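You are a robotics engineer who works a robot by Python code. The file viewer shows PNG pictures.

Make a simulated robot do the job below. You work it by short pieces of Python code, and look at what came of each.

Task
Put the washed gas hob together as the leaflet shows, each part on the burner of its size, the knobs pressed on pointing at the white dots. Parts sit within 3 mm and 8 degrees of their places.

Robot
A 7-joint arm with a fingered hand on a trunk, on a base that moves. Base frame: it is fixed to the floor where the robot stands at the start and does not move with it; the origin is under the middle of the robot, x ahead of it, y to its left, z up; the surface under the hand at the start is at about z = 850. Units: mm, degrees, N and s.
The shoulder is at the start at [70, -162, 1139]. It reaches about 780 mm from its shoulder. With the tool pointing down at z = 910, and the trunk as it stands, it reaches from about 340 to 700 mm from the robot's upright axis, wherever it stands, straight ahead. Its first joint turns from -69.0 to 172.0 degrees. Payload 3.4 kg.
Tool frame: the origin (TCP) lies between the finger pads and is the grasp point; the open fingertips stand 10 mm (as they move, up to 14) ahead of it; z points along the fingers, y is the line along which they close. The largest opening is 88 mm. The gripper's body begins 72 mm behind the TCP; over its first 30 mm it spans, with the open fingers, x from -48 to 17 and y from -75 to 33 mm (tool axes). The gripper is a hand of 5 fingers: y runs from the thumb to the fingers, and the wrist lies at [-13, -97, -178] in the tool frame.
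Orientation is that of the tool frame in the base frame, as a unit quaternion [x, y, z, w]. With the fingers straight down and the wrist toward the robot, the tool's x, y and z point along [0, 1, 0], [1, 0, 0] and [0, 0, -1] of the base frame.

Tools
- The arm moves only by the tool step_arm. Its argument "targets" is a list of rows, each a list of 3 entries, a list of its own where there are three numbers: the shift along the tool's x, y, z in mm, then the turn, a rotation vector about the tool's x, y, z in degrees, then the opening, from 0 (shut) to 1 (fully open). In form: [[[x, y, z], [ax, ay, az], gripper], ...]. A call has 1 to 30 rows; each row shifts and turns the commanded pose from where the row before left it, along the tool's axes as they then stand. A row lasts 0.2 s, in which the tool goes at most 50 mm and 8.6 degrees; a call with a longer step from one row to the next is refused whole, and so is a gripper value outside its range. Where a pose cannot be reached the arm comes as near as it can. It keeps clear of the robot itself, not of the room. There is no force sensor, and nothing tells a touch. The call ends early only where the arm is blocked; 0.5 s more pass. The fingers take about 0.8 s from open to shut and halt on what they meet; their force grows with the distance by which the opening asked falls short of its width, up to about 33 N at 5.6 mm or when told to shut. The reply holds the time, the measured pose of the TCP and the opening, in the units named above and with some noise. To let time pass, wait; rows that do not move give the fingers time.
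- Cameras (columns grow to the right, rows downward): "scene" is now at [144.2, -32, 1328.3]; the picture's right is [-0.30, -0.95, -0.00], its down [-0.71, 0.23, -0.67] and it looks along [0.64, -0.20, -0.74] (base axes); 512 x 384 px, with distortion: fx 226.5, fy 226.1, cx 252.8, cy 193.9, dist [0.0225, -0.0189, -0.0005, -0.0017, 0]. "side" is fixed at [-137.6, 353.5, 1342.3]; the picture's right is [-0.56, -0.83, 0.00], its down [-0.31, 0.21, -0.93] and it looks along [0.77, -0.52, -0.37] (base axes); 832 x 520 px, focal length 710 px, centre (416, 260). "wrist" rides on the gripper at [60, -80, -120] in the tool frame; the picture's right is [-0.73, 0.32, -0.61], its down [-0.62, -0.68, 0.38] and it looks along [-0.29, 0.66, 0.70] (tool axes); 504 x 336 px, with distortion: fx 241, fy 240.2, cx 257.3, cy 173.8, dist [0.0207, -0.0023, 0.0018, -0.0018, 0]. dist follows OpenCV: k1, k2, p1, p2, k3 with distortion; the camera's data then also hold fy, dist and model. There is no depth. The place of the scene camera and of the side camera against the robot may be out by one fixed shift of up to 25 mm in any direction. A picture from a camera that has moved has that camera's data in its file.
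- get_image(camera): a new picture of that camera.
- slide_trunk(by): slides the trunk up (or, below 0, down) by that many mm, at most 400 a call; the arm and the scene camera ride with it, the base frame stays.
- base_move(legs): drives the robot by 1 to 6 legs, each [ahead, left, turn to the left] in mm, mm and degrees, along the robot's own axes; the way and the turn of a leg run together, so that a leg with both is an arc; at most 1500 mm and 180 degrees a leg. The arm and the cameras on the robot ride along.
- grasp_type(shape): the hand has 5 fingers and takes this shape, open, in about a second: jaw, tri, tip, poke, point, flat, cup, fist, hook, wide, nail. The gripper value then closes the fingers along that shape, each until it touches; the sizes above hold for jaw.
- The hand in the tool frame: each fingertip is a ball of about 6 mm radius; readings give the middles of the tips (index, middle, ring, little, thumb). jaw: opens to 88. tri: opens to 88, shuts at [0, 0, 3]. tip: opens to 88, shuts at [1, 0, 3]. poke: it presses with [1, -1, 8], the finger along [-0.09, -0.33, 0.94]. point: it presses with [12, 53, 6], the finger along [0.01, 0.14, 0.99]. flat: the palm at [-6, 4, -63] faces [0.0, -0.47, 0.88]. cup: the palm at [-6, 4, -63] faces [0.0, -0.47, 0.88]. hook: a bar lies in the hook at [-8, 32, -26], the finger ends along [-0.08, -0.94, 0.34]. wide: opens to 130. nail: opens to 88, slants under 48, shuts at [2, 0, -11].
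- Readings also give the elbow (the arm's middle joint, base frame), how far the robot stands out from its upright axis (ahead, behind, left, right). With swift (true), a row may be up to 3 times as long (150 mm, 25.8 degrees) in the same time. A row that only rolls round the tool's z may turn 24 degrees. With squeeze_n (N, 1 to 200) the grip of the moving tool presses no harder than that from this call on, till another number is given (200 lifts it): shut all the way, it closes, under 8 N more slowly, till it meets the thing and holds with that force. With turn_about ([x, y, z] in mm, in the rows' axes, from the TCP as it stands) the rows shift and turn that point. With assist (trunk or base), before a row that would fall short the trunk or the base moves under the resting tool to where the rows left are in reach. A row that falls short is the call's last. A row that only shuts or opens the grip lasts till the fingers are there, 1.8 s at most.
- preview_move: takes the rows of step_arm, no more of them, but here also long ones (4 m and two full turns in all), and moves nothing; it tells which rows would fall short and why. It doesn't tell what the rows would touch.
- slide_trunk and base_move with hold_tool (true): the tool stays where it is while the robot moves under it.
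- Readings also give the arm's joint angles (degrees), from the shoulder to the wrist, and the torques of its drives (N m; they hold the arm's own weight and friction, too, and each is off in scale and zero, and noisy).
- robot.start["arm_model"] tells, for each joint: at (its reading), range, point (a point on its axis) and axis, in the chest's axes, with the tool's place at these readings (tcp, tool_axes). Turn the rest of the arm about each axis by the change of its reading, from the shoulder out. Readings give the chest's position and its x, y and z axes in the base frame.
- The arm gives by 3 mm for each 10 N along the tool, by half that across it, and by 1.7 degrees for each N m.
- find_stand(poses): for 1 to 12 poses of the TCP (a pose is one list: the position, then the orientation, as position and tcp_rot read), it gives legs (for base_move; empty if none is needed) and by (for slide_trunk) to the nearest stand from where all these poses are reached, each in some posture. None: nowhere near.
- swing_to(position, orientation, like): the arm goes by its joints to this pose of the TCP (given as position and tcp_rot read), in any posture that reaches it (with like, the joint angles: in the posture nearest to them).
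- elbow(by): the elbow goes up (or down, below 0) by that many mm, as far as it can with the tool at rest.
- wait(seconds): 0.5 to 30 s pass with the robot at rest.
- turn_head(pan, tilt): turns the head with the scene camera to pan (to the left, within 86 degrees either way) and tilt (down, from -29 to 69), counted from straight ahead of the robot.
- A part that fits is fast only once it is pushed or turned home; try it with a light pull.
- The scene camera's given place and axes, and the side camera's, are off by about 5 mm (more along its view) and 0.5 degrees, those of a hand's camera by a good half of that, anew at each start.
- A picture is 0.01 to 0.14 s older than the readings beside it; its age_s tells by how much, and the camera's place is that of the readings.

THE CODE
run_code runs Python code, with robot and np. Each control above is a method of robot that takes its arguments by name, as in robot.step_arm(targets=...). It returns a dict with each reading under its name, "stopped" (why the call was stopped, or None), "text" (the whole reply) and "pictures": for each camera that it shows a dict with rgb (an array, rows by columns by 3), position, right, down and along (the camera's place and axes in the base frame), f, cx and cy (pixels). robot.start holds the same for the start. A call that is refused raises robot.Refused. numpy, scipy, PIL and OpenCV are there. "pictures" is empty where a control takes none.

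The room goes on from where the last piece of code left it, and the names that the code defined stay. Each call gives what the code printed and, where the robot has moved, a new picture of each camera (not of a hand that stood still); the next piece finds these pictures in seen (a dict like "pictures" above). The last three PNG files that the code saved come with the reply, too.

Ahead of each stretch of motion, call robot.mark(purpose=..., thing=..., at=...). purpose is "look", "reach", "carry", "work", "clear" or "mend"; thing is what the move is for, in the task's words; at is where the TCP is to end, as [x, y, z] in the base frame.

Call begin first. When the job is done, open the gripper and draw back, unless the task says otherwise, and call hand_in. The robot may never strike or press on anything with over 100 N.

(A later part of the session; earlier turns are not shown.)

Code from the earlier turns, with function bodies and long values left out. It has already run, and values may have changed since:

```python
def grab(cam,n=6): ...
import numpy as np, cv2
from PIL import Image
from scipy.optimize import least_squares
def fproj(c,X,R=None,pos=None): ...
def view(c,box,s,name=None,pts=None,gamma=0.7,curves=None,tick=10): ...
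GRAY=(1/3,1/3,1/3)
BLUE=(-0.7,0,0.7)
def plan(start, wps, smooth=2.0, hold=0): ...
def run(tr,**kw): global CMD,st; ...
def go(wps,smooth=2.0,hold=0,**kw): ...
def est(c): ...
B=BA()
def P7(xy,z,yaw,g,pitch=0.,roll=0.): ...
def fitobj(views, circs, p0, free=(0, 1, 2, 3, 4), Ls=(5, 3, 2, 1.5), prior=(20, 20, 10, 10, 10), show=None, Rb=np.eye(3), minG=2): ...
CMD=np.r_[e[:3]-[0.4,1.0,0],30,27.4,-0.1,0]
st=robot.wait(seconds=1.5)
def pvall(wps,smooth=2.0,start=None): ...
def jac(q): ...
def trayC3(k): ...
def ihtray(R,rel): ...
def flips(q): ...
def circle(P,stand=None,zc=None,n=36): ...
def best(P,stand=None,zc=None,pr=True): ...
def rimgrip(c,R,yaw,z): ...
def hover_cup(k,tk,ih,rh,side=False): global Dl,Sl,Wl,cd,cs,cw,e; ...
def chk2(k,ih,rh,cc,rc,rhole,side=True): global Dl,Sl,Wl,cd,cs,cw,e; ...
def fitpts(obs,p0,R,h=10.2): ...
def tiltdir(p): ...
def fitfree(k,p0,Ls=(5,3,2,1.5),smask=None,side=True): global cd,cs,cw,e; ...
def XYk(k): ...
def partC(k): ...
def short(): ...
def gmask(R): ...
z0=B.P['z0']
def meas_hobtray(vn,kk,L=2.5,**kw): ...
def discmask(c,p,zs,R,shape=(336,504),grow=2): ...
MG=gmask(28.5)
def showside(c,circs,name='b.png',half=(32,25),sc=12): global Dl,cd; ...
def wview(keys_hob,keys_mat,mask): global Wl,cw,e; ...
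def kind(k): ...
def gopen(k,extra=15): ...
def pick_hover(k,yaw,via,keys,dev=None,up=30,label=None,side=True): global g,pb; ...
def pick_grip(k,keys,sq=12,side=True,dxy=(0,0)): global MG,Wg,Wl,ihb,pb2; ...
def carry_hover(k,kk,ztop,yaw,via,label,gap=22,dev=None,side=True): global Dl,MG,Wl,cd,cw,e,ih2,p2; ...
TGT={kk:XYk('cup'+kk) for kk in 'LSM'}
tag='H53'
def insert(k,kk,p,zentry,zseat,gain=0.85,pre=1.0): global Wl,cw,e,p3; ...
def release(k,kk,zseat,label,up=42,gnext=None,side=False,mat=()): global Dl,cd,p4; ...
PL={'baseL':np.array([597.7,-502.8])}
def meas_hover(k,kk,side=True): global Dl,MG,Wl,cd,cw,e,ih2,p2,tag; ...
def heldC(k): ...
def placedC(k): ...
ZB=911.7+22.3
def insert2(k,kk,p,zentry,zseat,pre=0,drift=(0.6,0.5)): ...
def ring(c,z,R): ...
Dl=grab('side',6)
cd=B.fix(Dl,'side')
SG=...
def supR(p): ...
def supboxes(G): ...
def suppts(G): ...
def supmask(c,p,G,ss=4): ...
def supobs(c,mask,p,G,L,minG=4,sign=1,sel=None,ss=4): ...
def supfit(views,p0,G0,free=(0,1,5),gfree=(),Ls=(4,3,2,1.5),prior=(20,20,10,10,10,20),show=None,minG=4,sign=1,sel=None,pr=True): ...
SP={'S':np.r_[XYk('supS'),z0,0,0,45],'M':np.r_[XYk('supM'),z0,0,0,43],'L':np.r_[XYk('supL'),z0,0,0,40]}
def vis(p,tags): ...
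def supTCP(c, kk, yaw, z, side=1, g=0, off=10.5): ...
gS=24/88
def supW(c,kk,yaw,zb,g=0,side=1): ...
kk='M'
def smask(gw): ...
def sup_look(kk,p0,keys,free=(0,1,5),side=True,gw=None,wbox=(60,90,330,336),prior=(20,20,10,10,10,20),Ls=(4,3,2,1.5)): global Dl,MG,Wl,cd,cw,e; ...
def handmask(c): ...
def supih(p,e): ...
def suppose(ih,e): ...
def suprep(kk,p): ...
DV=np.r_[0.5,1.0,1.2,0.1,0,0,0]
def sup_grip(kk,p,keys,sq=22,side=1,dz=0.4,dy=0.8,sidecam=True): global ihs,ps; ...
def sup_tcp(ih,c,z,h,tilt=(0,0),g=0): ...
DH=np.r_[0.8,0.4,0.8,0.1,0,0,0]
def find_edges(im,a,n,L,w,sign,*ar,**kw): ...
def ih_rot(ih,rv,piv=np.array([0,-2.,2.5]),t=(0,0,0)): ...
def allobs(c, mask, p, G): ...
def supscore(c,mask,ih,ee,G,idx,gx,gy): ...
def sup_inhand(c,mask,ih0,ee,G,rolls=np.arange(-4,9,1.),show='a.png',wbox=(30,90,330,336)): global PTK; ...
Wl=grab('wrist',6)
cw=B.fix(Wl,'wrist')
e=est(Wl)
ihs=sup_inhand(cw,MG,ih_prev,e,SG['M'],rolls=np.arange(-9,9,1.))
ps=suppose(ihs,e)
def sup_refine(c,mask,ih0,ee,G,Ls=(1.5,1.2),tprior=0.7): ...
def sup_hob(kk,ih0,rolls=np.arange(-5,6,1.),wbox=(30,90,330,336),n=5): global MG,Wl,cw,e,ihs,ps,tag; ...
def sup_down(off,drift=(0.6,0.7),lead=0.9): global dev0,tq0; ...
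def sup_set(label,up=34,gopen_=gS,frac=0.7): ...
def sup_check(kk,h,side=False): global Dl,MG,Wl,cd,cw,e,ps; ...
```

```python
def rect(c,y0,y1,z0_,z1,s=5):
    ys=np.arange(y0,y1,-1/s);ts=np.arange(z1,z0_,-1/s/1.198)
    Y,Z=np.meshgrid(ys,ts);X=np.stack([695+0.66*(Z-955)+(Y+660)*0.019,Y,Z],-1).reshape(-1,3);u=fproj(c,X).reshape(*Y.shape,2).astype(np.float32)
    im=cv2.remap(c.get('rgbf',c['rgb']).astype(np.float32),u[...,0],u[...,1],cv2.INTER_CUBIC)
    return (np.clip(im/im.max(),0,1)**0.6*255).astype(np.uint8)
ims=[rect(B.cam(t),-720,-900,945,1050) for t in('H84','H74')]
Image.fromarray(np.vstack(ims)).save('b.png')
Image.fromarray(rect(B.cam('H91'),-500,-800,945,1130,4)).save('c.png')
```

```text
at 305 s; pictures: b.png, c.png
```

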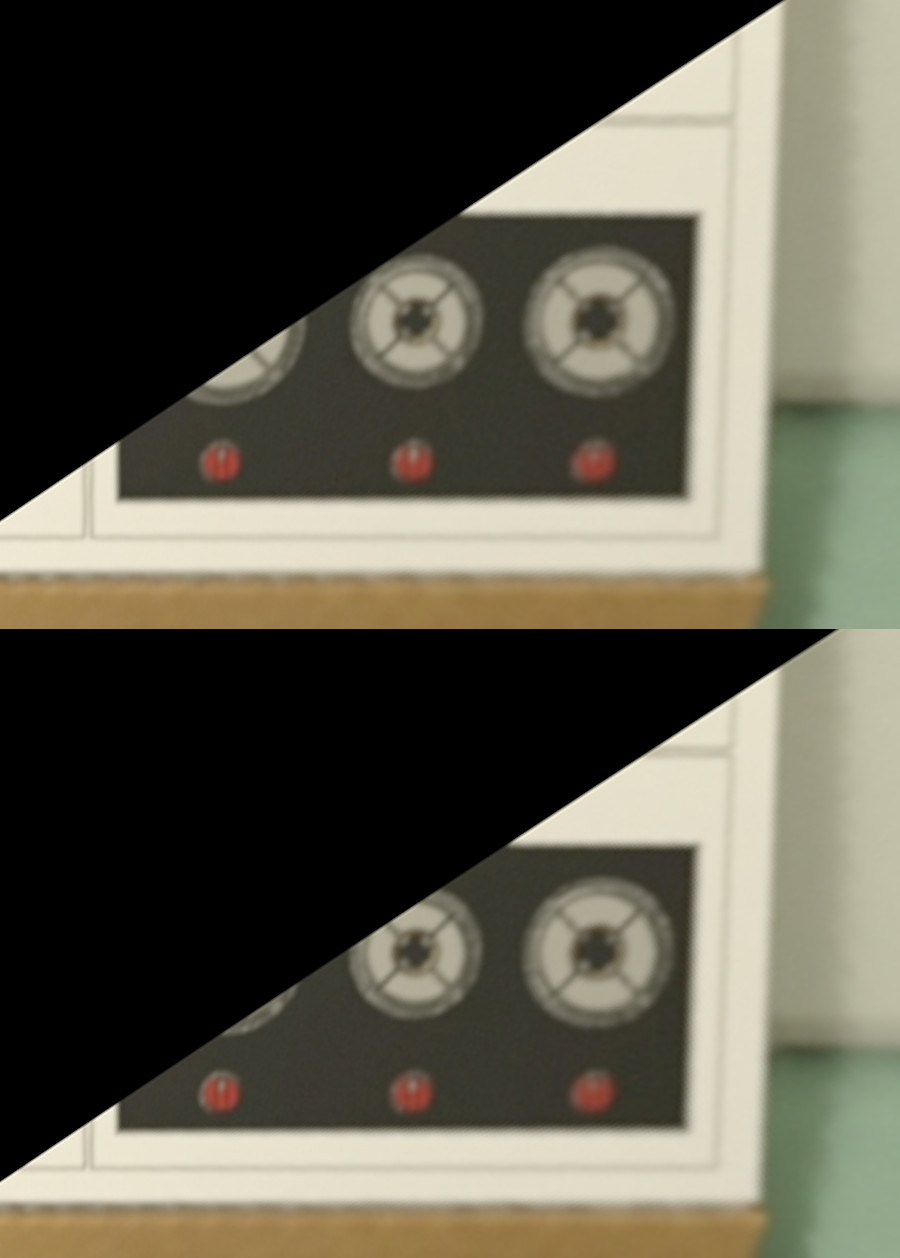

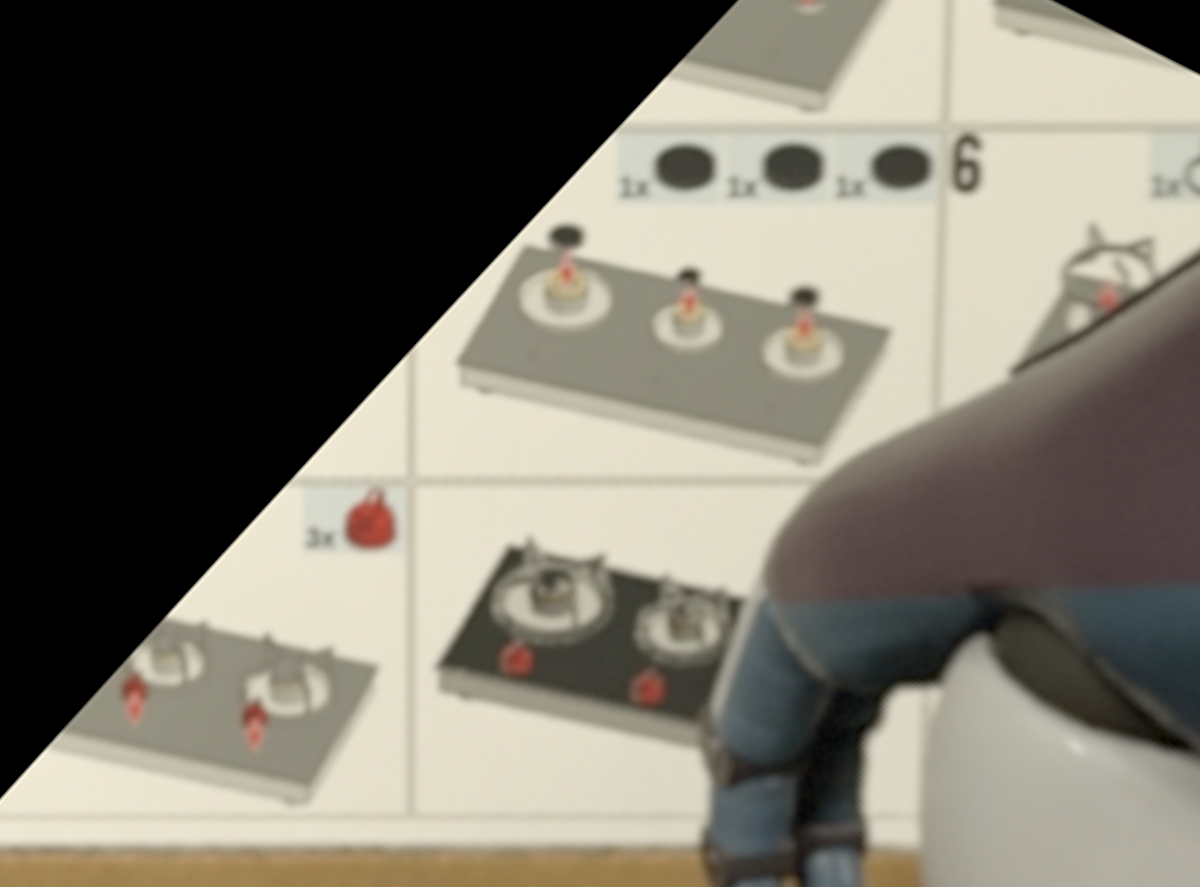

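```python
kk='S';T=XYk('trayS')
H=supW(SP['S'],kk,43,z0+26,gS)-DV
app=[(P7((582,-760),1002,-25,gS),40),(P7((590,-600),998,5,gS),48),(P7((625,-400),988,28,gS),48),(P7((770,-255),955,42,gS),48),(H,26)]
def rl(w):w=w.copy();w[4:6]=(2.5,6.5);return w
car=[(supW(SP['S'],kk,43,z0,gS),15),(supW(SP['S'],kk,43,z0+30),20),(rl(supW((700,-275),kk,36,935)),40),(rl(supW((612,-375),kk,24,968)),40),(rl(supW((596,-480),kk,4,972)),40),(rl(supW((595,-640),kk,-36,972)),40),(rl(supW(T,kk,-46,962)),30),(rl(supW(T,kk,-46,909)),15)]
r=pvall(app+car)
if 'every row' in r['text']:
    robot.mark(purpose='reach',thing='small pan support',at=list(supW(SP['S'],kk,43,z0)[:3]))
    go(app,smooth=2.0);print(short())
    ps=sup_look('S',SP['S'],['supS','supL'])
```

```text
44 rows; k 2 | every row is in reach
fingertips at the last pose, as now bent (base frame): [[596.0, -707.0, 964.0], [586.0, -717.0, 962.0], [554.0, -711.0, 1008.0], [546.0, -717.0, 1013.0], [566.0, -685.0, 962.0]]
rows 21 t 310.2 cmd [ 815.91 -208.9   935.45   42.9     0.      0.      0.27] meas-cmd [ 0.79  1.8  -0.15 -0.18  0.21  0.09] w 27.0 q [82.8, 53.7, -82.1, 66.7, 85.3, -53.0, -0.1] el [540.9, -435.4, 1116.6] tq [11.94, 0.53, 4.6, 0.65, 0.16, 0.4, 0.01]
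  tips [[6.4, 18.0, 3.1], [-7.8, 18.3, 2.2], [0.2, -18.7, 1.3]]
[]
W98 pose [ 817.04 -208.18  935.02   42.75    0.14    0.02] dev [ 1.13  0.72 -0.42 -0.15  0.14  0.02] raw dev [ 0.96  0.05 -0.38 -0.16  0.11 -0.01]
supfit [ 799.41 -189.4   855.95    0.      0.     43.01] G  n 799 med 0.55 sd [0.05 0.05 0.1 ]
ring in tool [25.7 -0.4 79.1] rel pitch 0.1 rel roll 0.0 rel yaw 0.3
tips in part frame [[18.1, -19.4, 76.0], [18.4, -33.6, 76.9], [-18.6, -25.5, 77.7]]
at 310 s; pictures: scene, wrist, side, a.png, b.png
```

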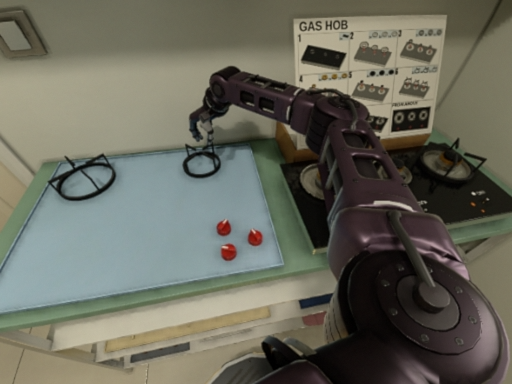

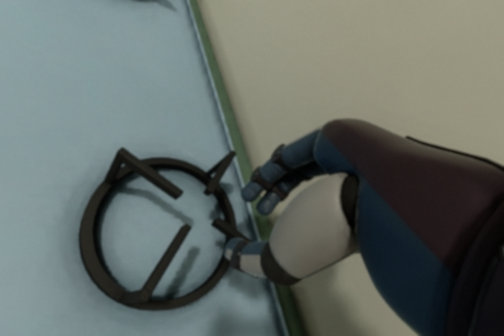

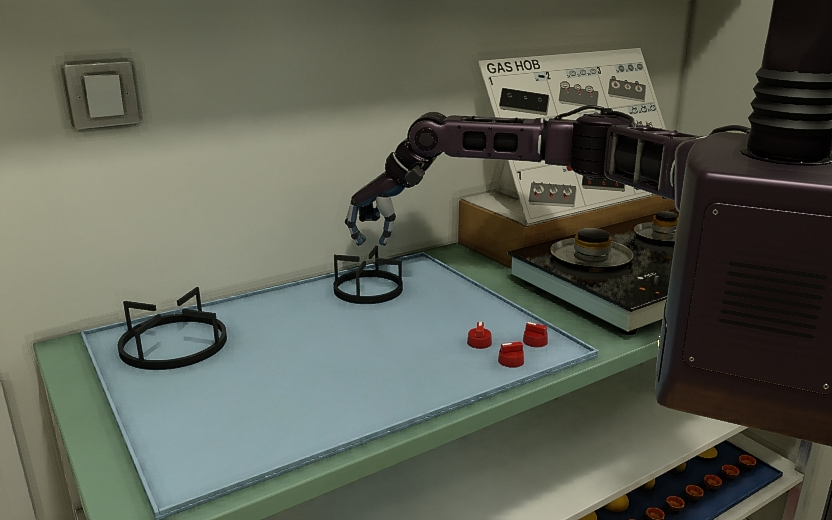

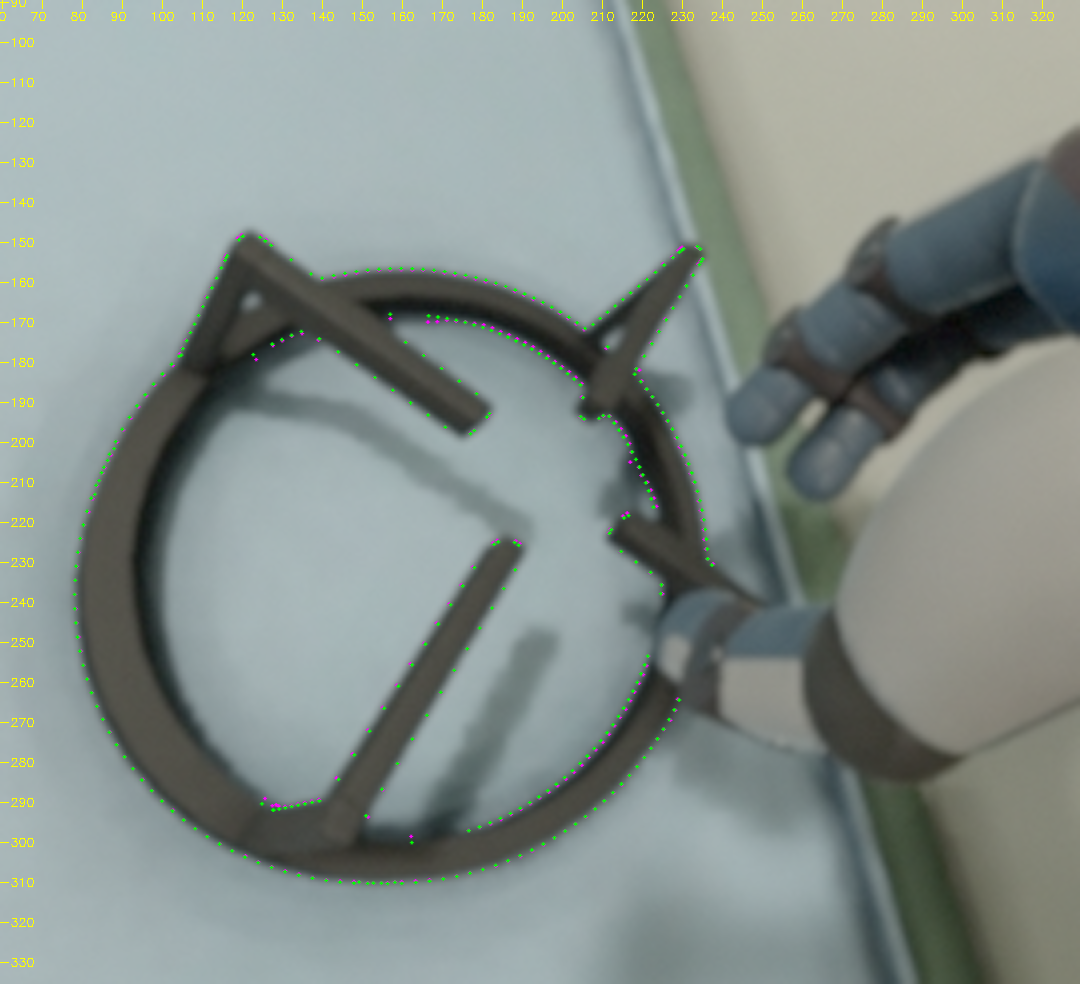

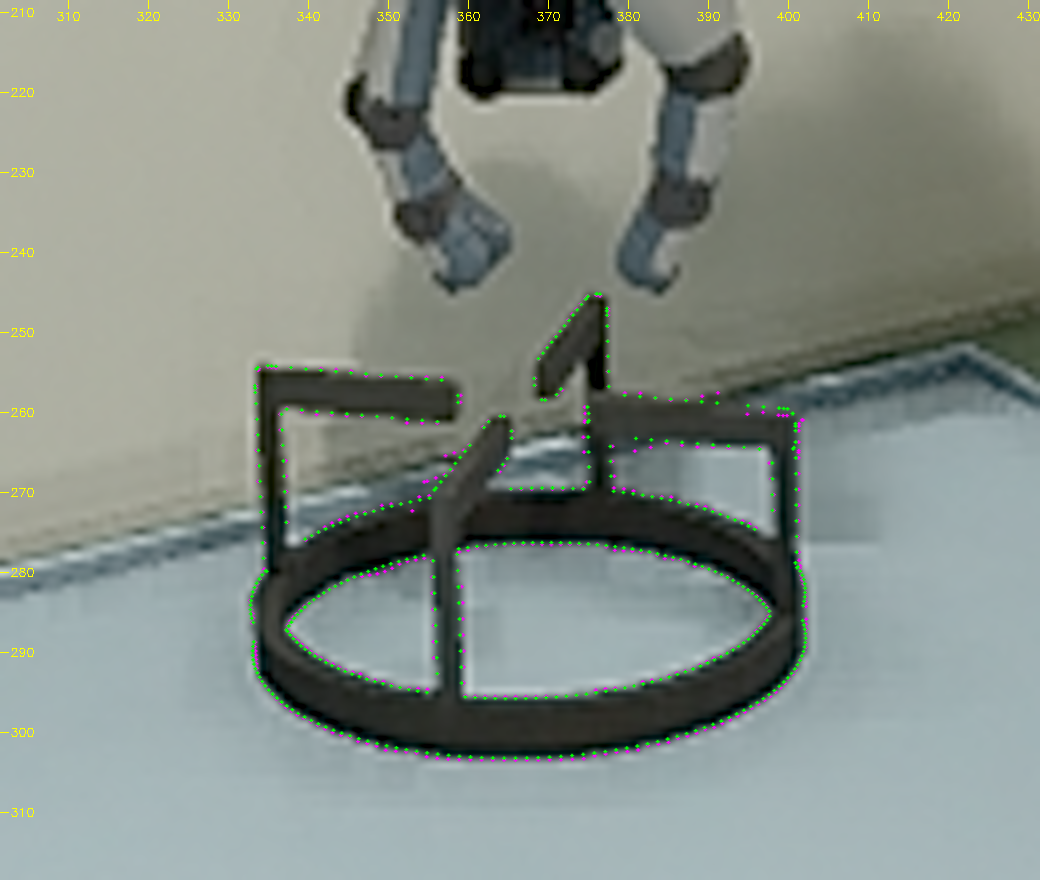

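```python
sup_grip('S',ps,['supL'],sq=26,dz=-0.3,dy=1.6)
```

```text
rows 6 t 313.7 cmd [ 816.57 -207.39  910.77   43.16   -0.14   -0.02    0.  ] meas-cmd [0.53 1.19 0.53 0.07 0.2  0.17] w 0.9 q [79.9, 52.9, -81.9, 65.3, 85.5, -50.4, -1.6] el [538.7, -432.8, 1105.3] tq [12.94, 0.95, 4.56, 0.53, 0.17, 0.47, 0.04]
  tips [[7.7, 2.8, 2.7], [-8.0, 3.5, 1.9], [0.5, -9.0, 1.1]]
W99 pose [ 818.13 -206.03  911.8    43.27    0.12    0.16] dev [1.56 1.35 1.03 0.11 0.26 0.18] raw dev [1.56 1.35 1.03 0.11 0.26 0.18]
supfit [ 798.64 -189.67  856.14    0.     -0.17   42.86] G  n 741 med 0.84 sd [0.06 0.06 0.09 0.11 0.1  0.11]
ring in tool [25.1 -3.1 55.7] rel pitch -0.0 rel roll 0.3 rel yaw -0.4
tips in part frame [[6.0, -17.6, 52.9], [6.8, -33.3, 53.7], [-5.7, -24.9, 54.5]]
at 314 s; pictures: scene, wrist, side, a.png, b.png
```

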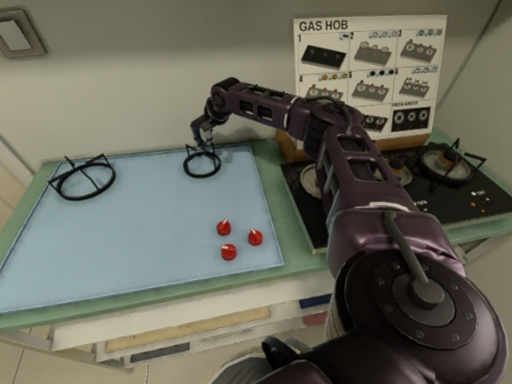

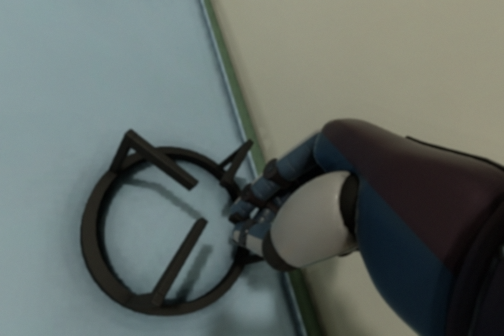

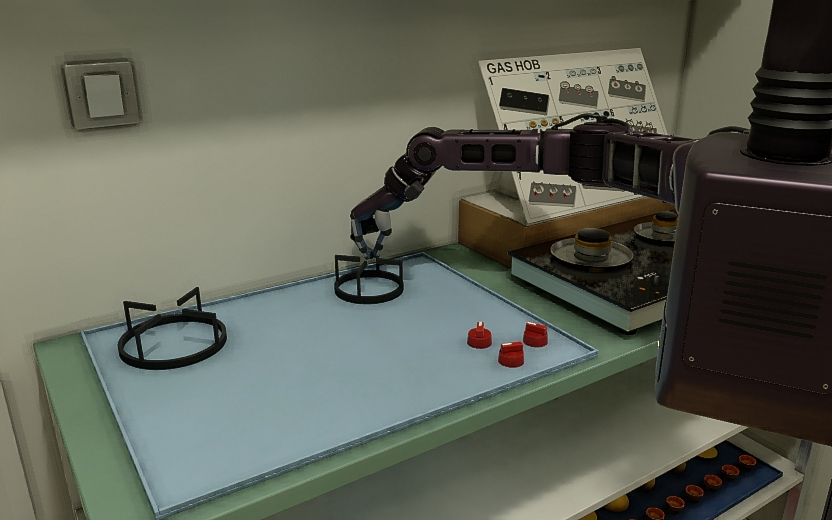

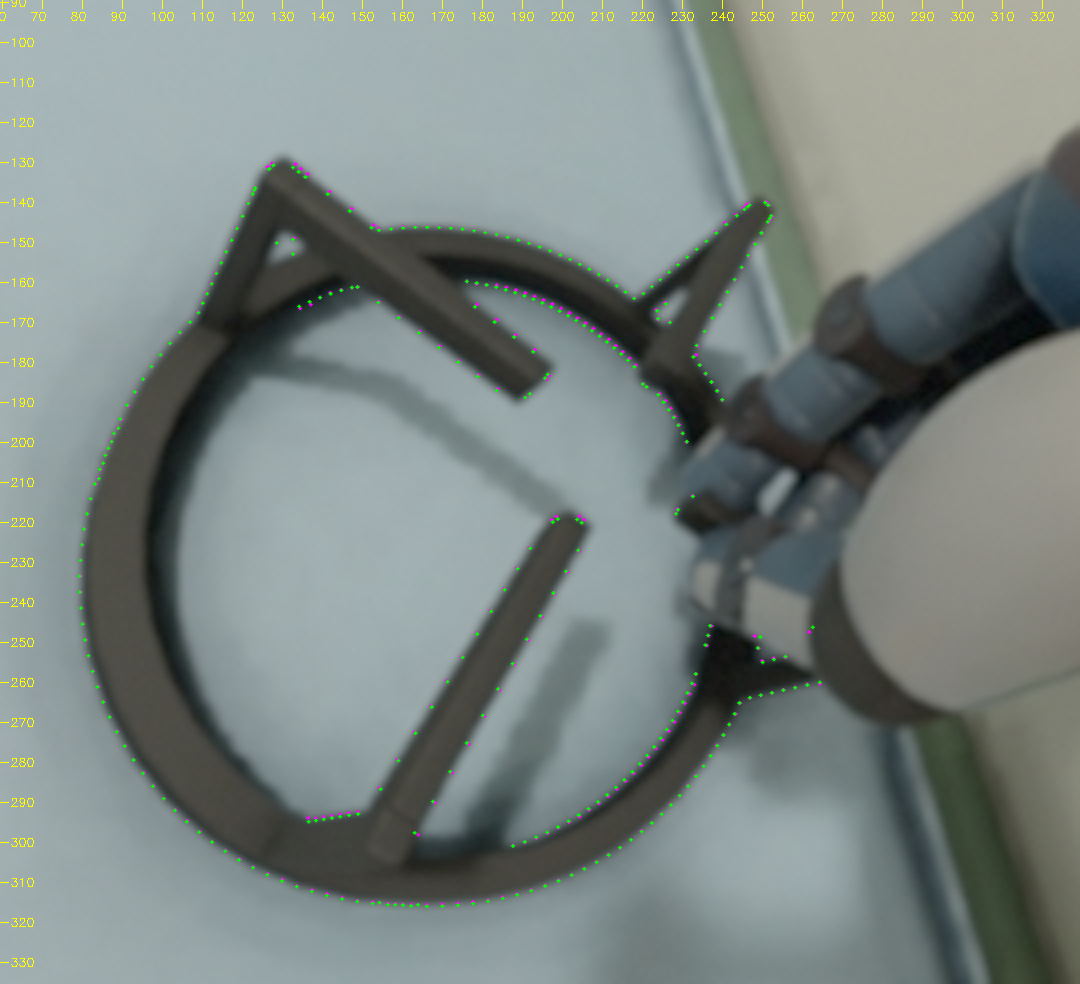

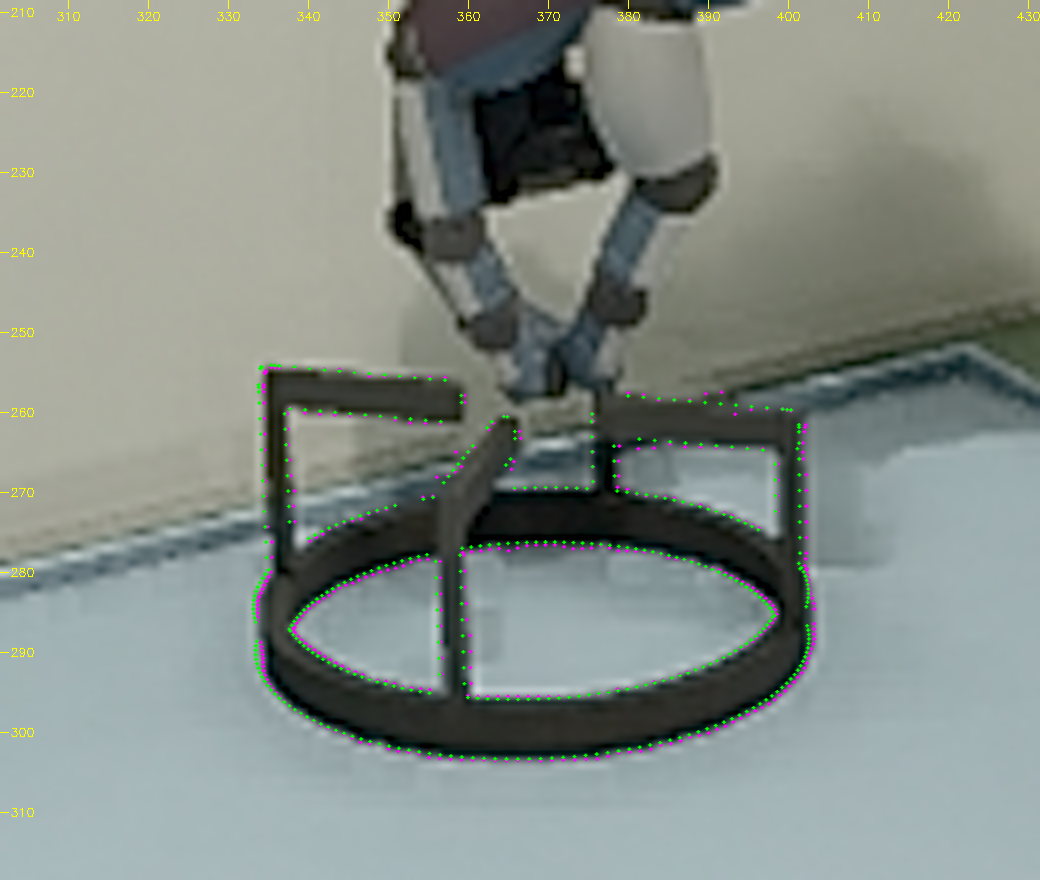

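```python
robot.mark(purpose='carry',thing='small pan support',at=list(supW(T,kk,-46,909)[:3]))
ih_s=ih_rot(ihs,(1,-3,0))
U=CMD.copy();U[2]+=28;U[0]-=4
go([(U,13),(sup_tcp(ih_s,(700,-270),920,37),28)],smooth=2.0)
Wl=grab('wrist',2);e=est(Wl);cw=B.fix(Wl,'wrist');MG=smask(4)
ihs=sup_inhand(cw,MG,ih_s,e,SG[kk],rolls=np.arange(-8,5,1.),show=None)
ps=sup_look(kk,suppose(ihs,e),['supL'],free=(0,1,2,3,4,5),Ls=(3,2,1.5));ihs=supih(ps,e)
```

```text
rows 9 t 316.6 cmd [ 717.93 -288.42  975.64   37.43    1.      3.28    0.  ] meas-cmd [1.67 0.72 1.26 0.23 0.   0.15] w 0.8 q [85.1, 79.1, -81.0, 101.8, 82.0, -56.7, 18.2] el [473.0, -555.3, 1134.3] tq [8.38, -0.29, 5.64, 0.02, 0.01, 0.64, 0.12]
  tips [[7.0, 2.4, 3.0], [-8.0, 3.5, 1.9], [0.3, -9.3, 1.3]]
coarse [[0.074, 3.0, -3.0, -2.0], [0.073, 3.0, -4.0, -2.0], [0.071, 3.0, -2.0, -2.0]]
fine [ 2.48 -2.7  -3.48 -0.16 -0.38  0.1 ] 0.08361793455359064
W100 pose [ 719.36 -286.75  977.29   37.62    1.07    3.39] dev [1.43 1.67 1.65 0.18 0.07 0.1 ] raw dev [1.   1.89 1.48 0.24 0.04 0.12]
supfit [ 700.45 -272.86  920.61   -3.     -0.51   41.31] G  n 799 med 0.87 sd [0.06 0.06 0.09 0.1  0.1  0.1 ]
ring in tool [19.2 -7.6 57.8] rel pitch 2.5 rel roll 6.1 rel yaw 3.7
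tips in part frame [[6.4, -18.4, 53.6], [6.6, -33.4, 53.1], [-5.7, -24.4, 54.0]]
at 317 s; pictures: scene, wrist, side, a.png, b.png
```

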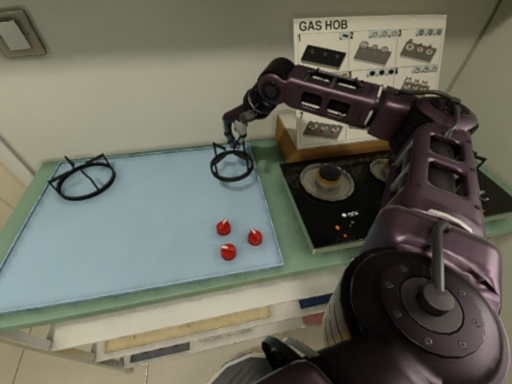

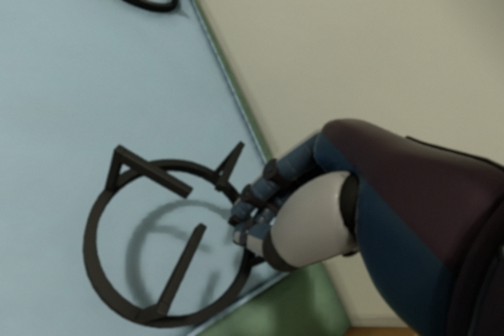

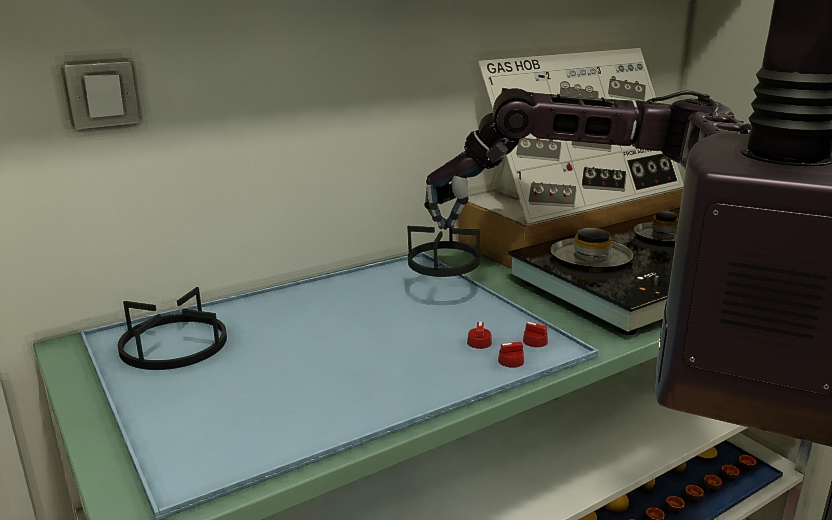

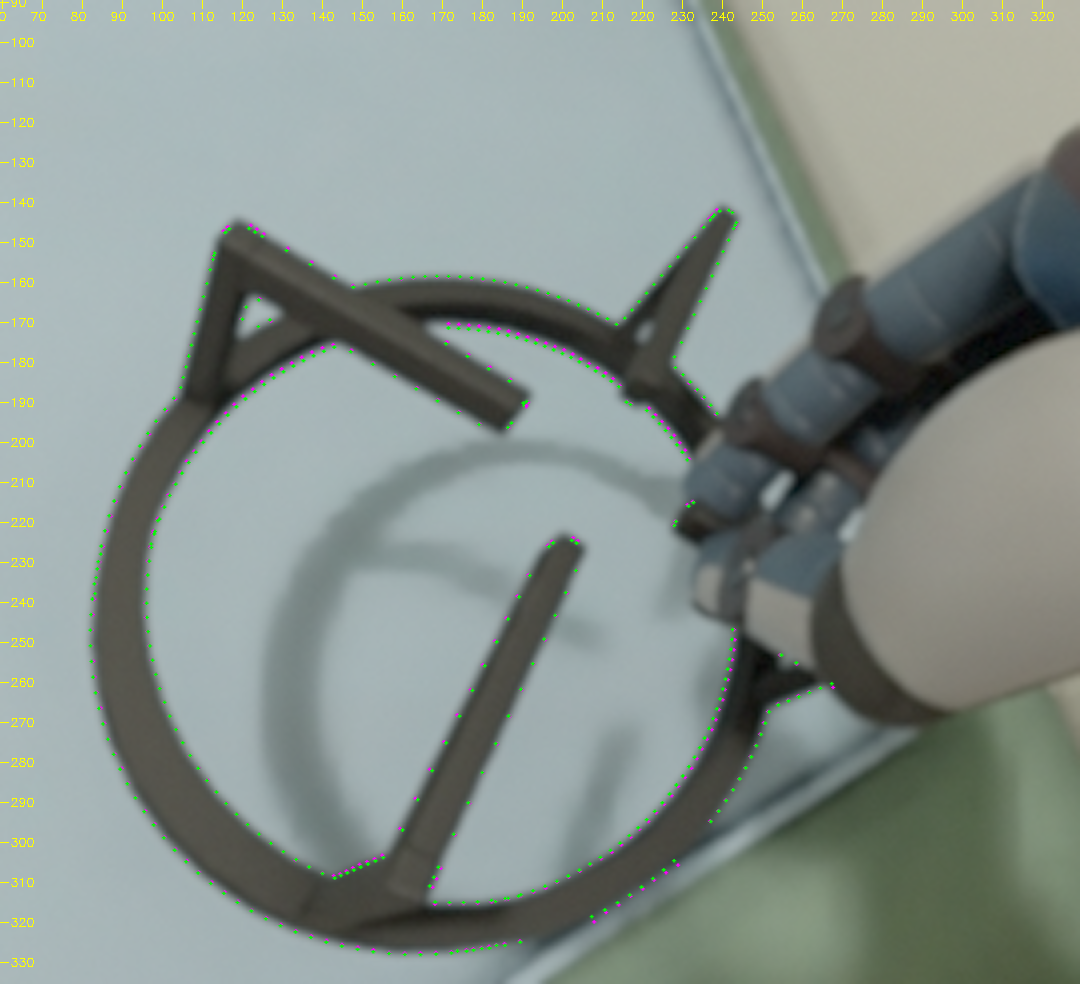

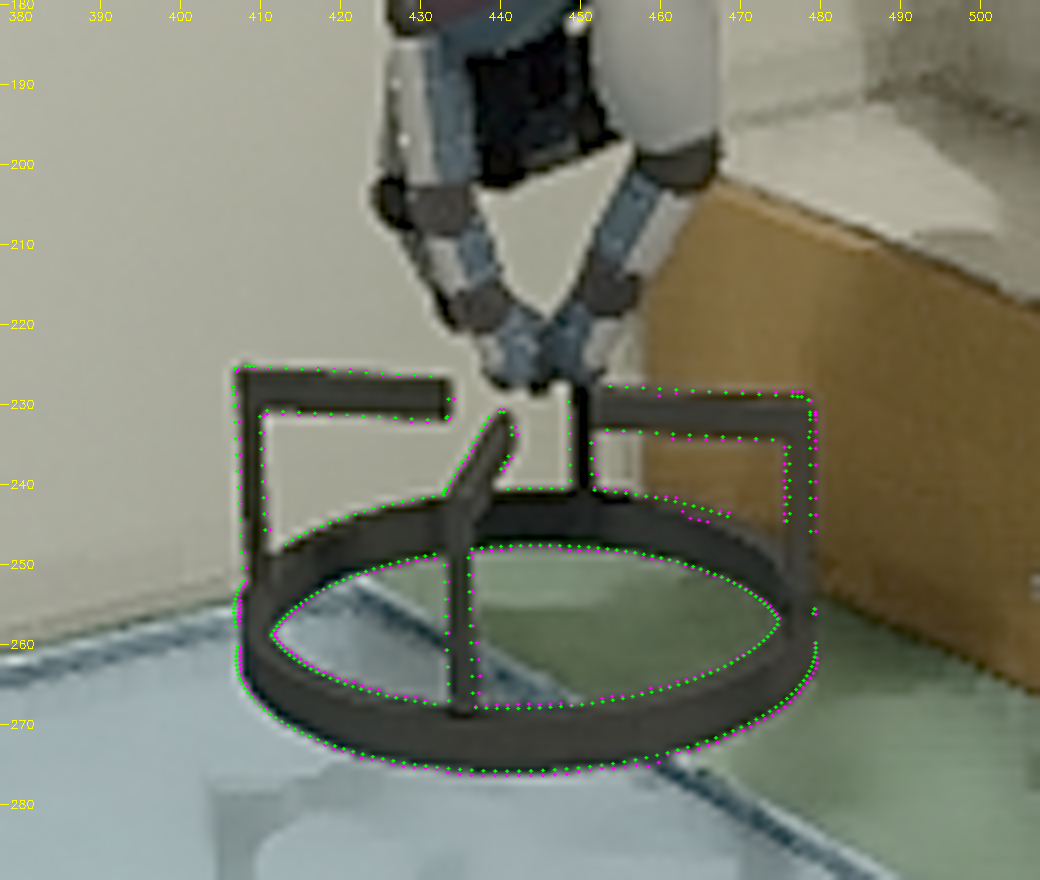

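```python
w=[(sup_tcp(ihs,(618,-365),965,28),32),(sup_tcp(ihs,(597,-480),972,8),36),(sup_tcp(ihs,(596,-640),972,-34),36),(sup_tcp(ihs,T,966,-46.1)-DH,24),(sup_tcp(ihs,T,936,-46.1)-DH,15)]
r=pvall(w+[(sup_tcp(ihs,T,909,-46.1),10)],smooth=2.5)
if 'every row' in r['text']:
    go(w,smooth=2.5);print(short());pt,pc=sup_hob('S',ihs,rolls=np.arange(-8,3,1.))
```

```text
23 rows; k 1 | every row is in reach
fingertips at the last pose, as now bent (base frame): [[588.0, -699.0, 964.0], [577.0, -709.0, 964.0], [556.0, -714.0, 1018.0], [548.0, -720.0, 1022.0], [575.0, -695.0, 964.0]]
rows 20 t 321.6 cmd [ 578.93 -703.72  990.9   -49.77    2.5     6.07    0.  ] meas-cmd [ 0.37 -0.38  1.6   0.06 -0.36  0.1 ] w 0.2 q [79.4, 129.9, -82.1, 106.9, 63.5, -63.7, 67.8] el [223.4, -648.6, 1173.8] tq [-2.23, 1.46, 5.64, -0.62, -0.4, 0.35, 0.13]
  tips [[7.0, 2.4, 3.0], [-6.8, 2.6, 1.8], [0.3, -9.3, 1.3]]
[]
coarse [[0.077, 0.0, -1.0, -2.0], [0.076, 0.0, -2.0, -2.0], [0.076, 0.0, -2.0, -1.0]]
fine [ 0.49 -1.4  -1.82  0.08 -0.27 -0.41] 0.07877489239565878
refine [-0.26 -0.23  0.15  0.27  0.45  0.18] n 279 med 0.9
fit [ 595.4  -683.34  909.13    0.      0.  ] n 52 med 0.29 sd [0.15 0.19]
fit [ 595.52 -683.92  928.9     0.      0.  ] n 39 med 0.56 sd [0.22 0.15]
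camera error by tray [-0.29 -0.14] by crown [ 0.17 -0.32]
ring in tool [17.8 -8.1 58.1] rel pitch 2.5 rel roll 7.8 rel yaw 5.2
tips in part frame [[6.4, -18.8, 53.5], [5.3, -32.6, 52.8], [-5.9, -24.5, 53.8]]
pose [ 593.2  -683.86  936.78   -0.8     1.56  -44.53] dev [-0.06 -0.08  1.99  0.03 -0.36  0.  ] 
ring-tray [-2.2  -0.52] by crown [-2.67 -0.33] above hob 27.7
at 322 s; pictures: scene, wrist, side, a.png
```

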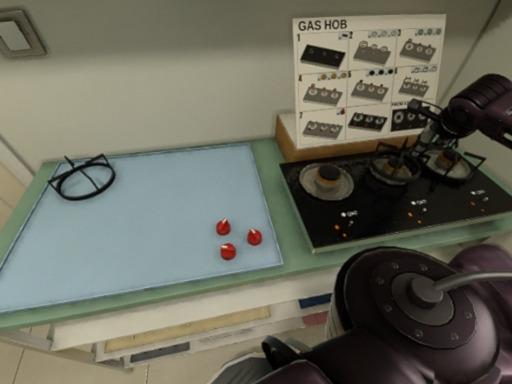

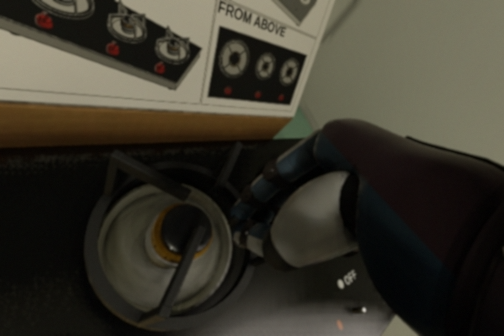

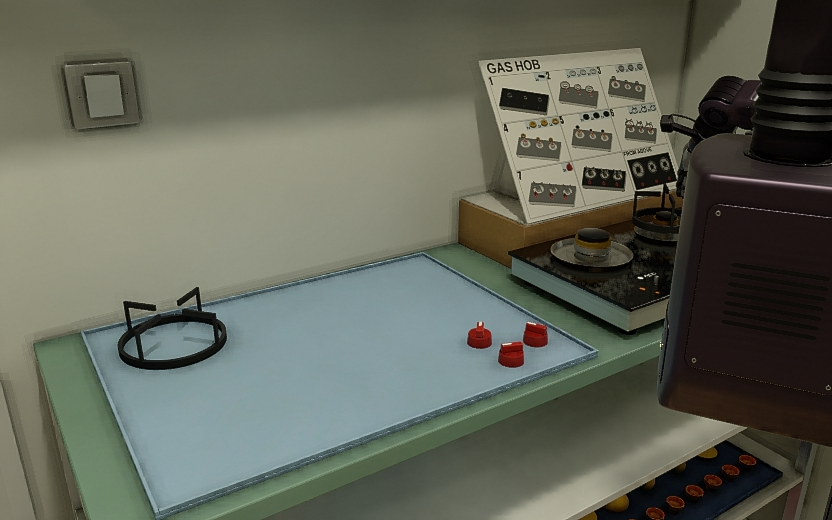

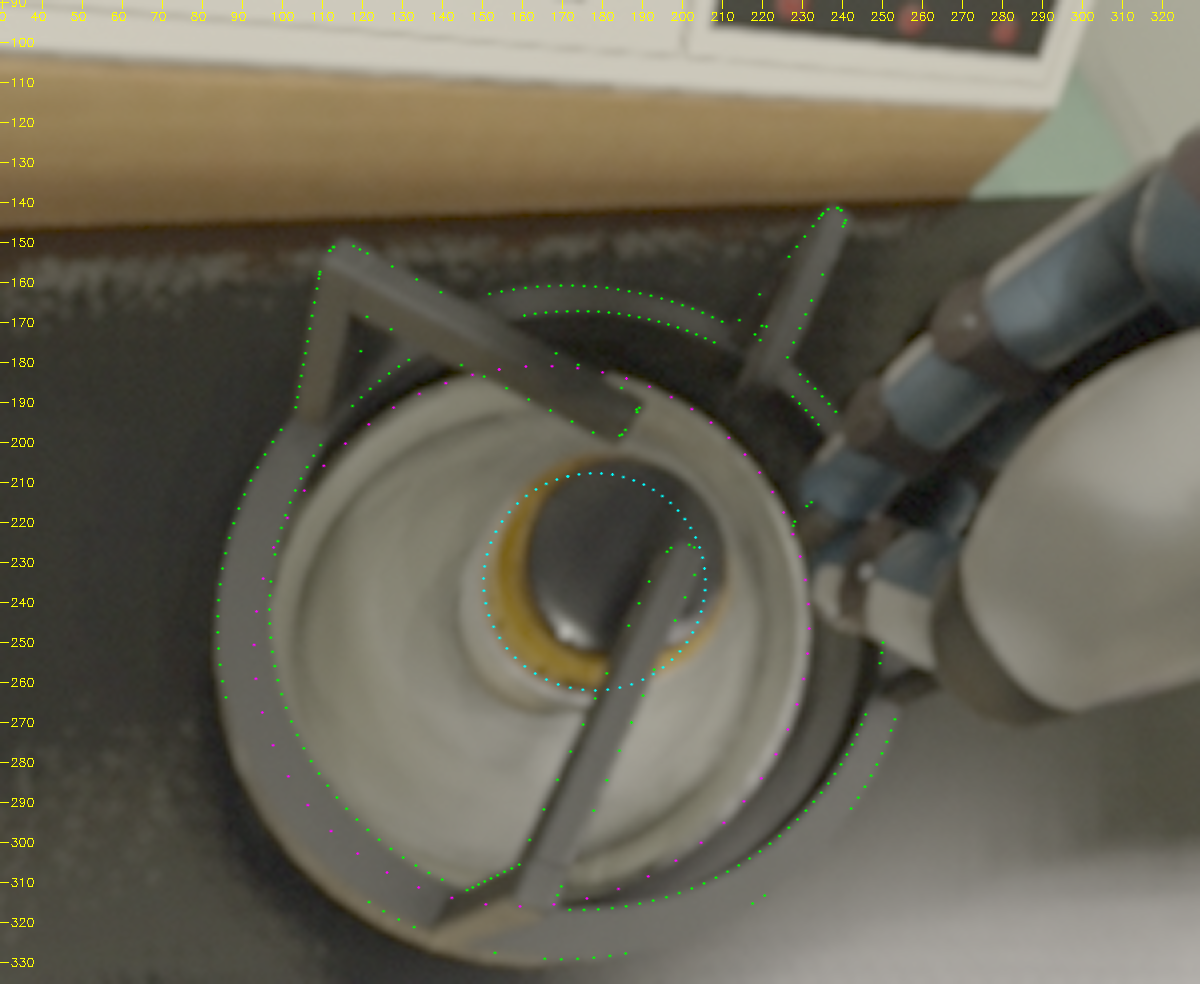

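```python
cSP3a=dict(cw);eSP3a=e.copy()
def sup_down(off,h,tl=3.2,drift=(0.2,0.5),lead=0.8):
    global dev0,tq0
    tv=ps[3:5]/np.hypot(*ps[3:5])*tl;u=np.array([tv[1],-tv[0]])/tl;drop=SG[kk][0]*np.sin(np.radians(tl));zh_=B.P['zh']
    DEV=np.r_[e-CMD[:6],0];c=ps[:2]-np.array(off)
    A=sup_tcp(ihs,c+lead*u-np.array(drift)*.5,zh_+10.2+drop+2.5,h,tilt=tv)-DEV
    F=sup_tcp(ihs,c+0.4*lead*u-np.array(drift),zh_+drop+0.2,h,tilt=tv)-DEV
    dev0=e-CMD[:6];tq0=np.array(st['joint torques']);print('A-CMD',A-CMD,u,drop)
    go([(A,7),(F,3.5)],smooth=1.0)
sup_down((-2.4,-0.45),-45.8)
pt,pc=sup_hob('S',ihs,rolls=np.arange(-4,8,1.));print('dev change',e-CMD[:6]-dev0,'tq',np.array(st['joint torques'])-tq0)
```

```text
A-CMD [  3.82   1.58 -11.17  -1.29  -0.26  -1.43   0.  ] [0.89 0.46] 3.232065139104184
rows 7 t 323.3 cmd [ 582.22 -702.61  967.23  -51.06    2.25    4.64    0.  ] meas-cmd [ 0.88  1.71  0.77  0.21 -0.01  0.28] w 0.2 q [79.2, 128.3, -86.3, 107.2, 59.5, -62.4, 72.2] el [233.4, -647.2, 1168.8] tq [-1.31, 2.37, 5.3, -0.13, -0.44, 0.24, 0.14]
  tips [[7.0, 2.4, 3.0], [-6.8, 2.6, 1.8], [0.3, -9.3, 1.3]]
coarse [[0.078, 1.0, 1.0, 2.0], [0.078, 0.0, 1.0, 1.0], [0.078, 1.0, 1.0, 1.0]]
fine [ 0.72  0.49  1.98  0.02 -0.06 -0.17] 0.0796591019918027
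refine [-0.81  0.08 -0.26  0.03 -0.48 -0.02] n 289 med 0.94
fit [ 595.69 -683.2   909.13    0.      0.  ] n 5 med 0.0 sd [2. 2.]
fit [ 594.51 -683.62  928.9     0.      0.  ] n 38 med 0.46 sd [0.21 0.13]
camera error by tray [0. 0.] by crown [-0.84 -0.02]
ring in tool [18.5 -8.1 57.7] rel pitch 2.7 rel roll 7.1 rel yaw 3.5
tips in part frame [[6.8, -18.7, 53.3], [6.1, -32.6, 52.8], [-5.4, -24.8, 53.6]]
pose [ 595.77 -683.3   912.17   -1.      2.02  -47.31] dev [-0.93 -0.04  1.09  0.24 -0.07  0.27] 
ring-tray [ 0.08 -0.1 ] by crown [ 0.92 -0.08] above hob 3.0
dev change [-0.87  0.05 -0.9   0.21  0.29  0.27] tq [ 0.92  0.91 -0.34  0.49 -0.04 -0.11  0.01]
at 323 s; pictures: scene, wrist, side, a.png
```

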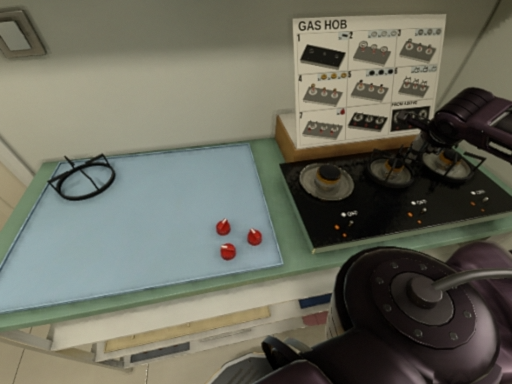

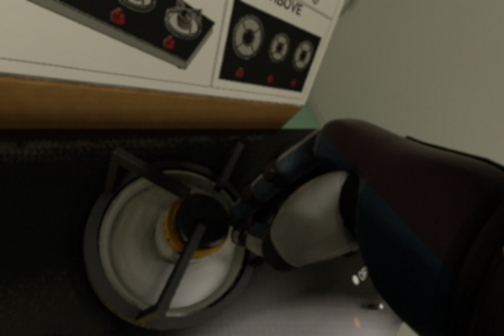

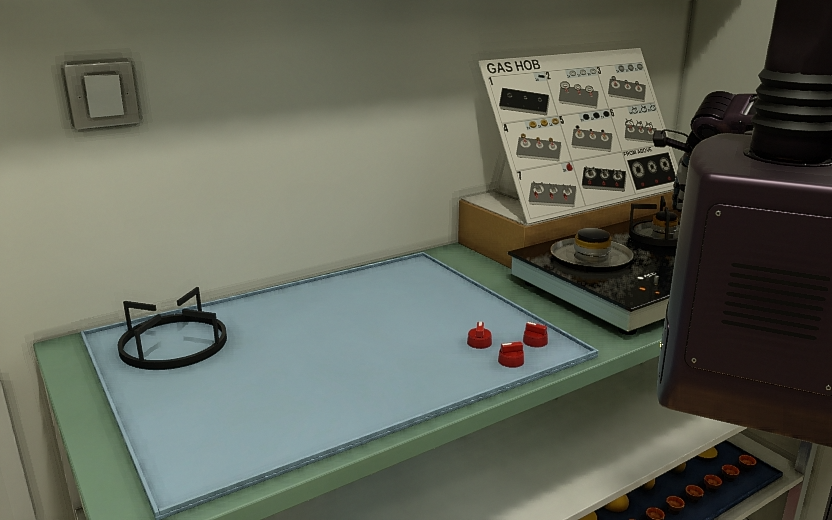

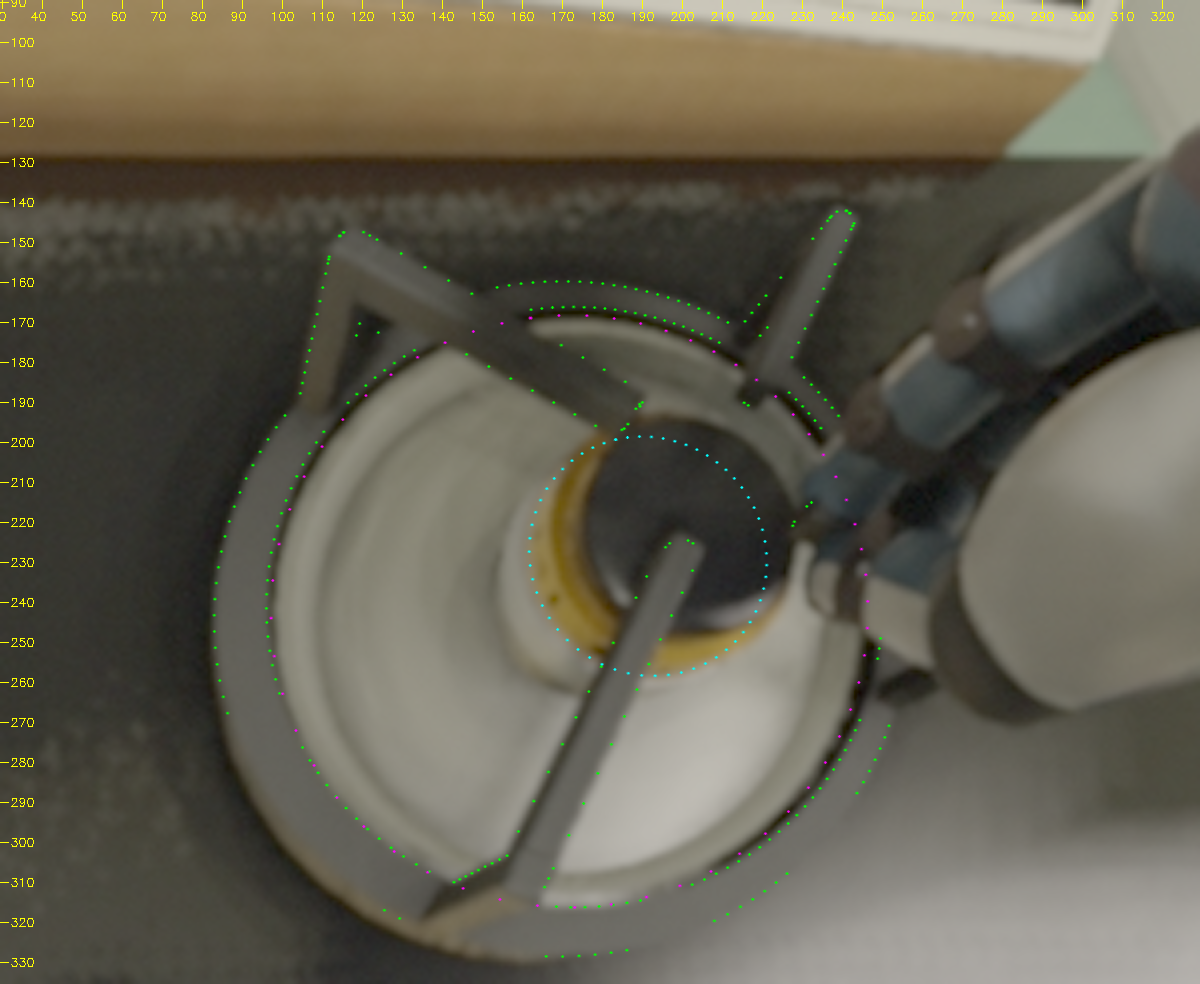

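```python
cSP3b=dict(cw)
ps[5]=-46.6
sup_set('small pan support');PL['supS']=sup_check('S',-46.5,side=True);cSP3c=dict(cw)
```

```text
F-CMD [-1.12 -0.88 -3.46  0.74  0.34  1.54  0.  ]
rows 2 t 324.0 cmd [ 581.1  -703.5   963.77  -50.32    2.59    6.18    0.  ] meas-cmd [-0.4   1.6   2.83  0.06  0.14  0.03] w 0.2 q [80.1, 129.1, -87.6, 107.5, 59.1, -60.4, 72.3] el [229.5, -647.2, 1166.1] tq [-1.44, 1.66, 5.25, -0.3, -0.34, 0.54, 0.13]
  tips [[7.0, 2.4, 3.0], [-6.8, 2.6, 1.8], [0.3, -9.3, 1.3]]
rows 6 t 326.5 cmd [ 581.1  -703.5   997.77  -50.32    0.78    1.86    0.27] meas-cmd [ 2.8   1.7   1.83 -0.15 -0.    0.3 ] w 26.9 q [75.6, 127.3, -78.4, 105.3, 64.9, -68.2, 67.0] el [241.8, -644.3, 1183.5] tq [-1.96, 3.01, 5.06, -0.26, -0.25, 0.1, 0.08]
  tips [[7.7, 18.0, 2.9], [-7.6, 17.8, 3.0], [1.5, -18.2, 1.8]]
placed [ 595.35 -682.95  906.92   -0.14    0.94  -45.64] -tray [-0.35  0.25 -2.21] n 253 med 0.54
at 326 s; pictures: scene, wrist, side, a.png, b.png
```

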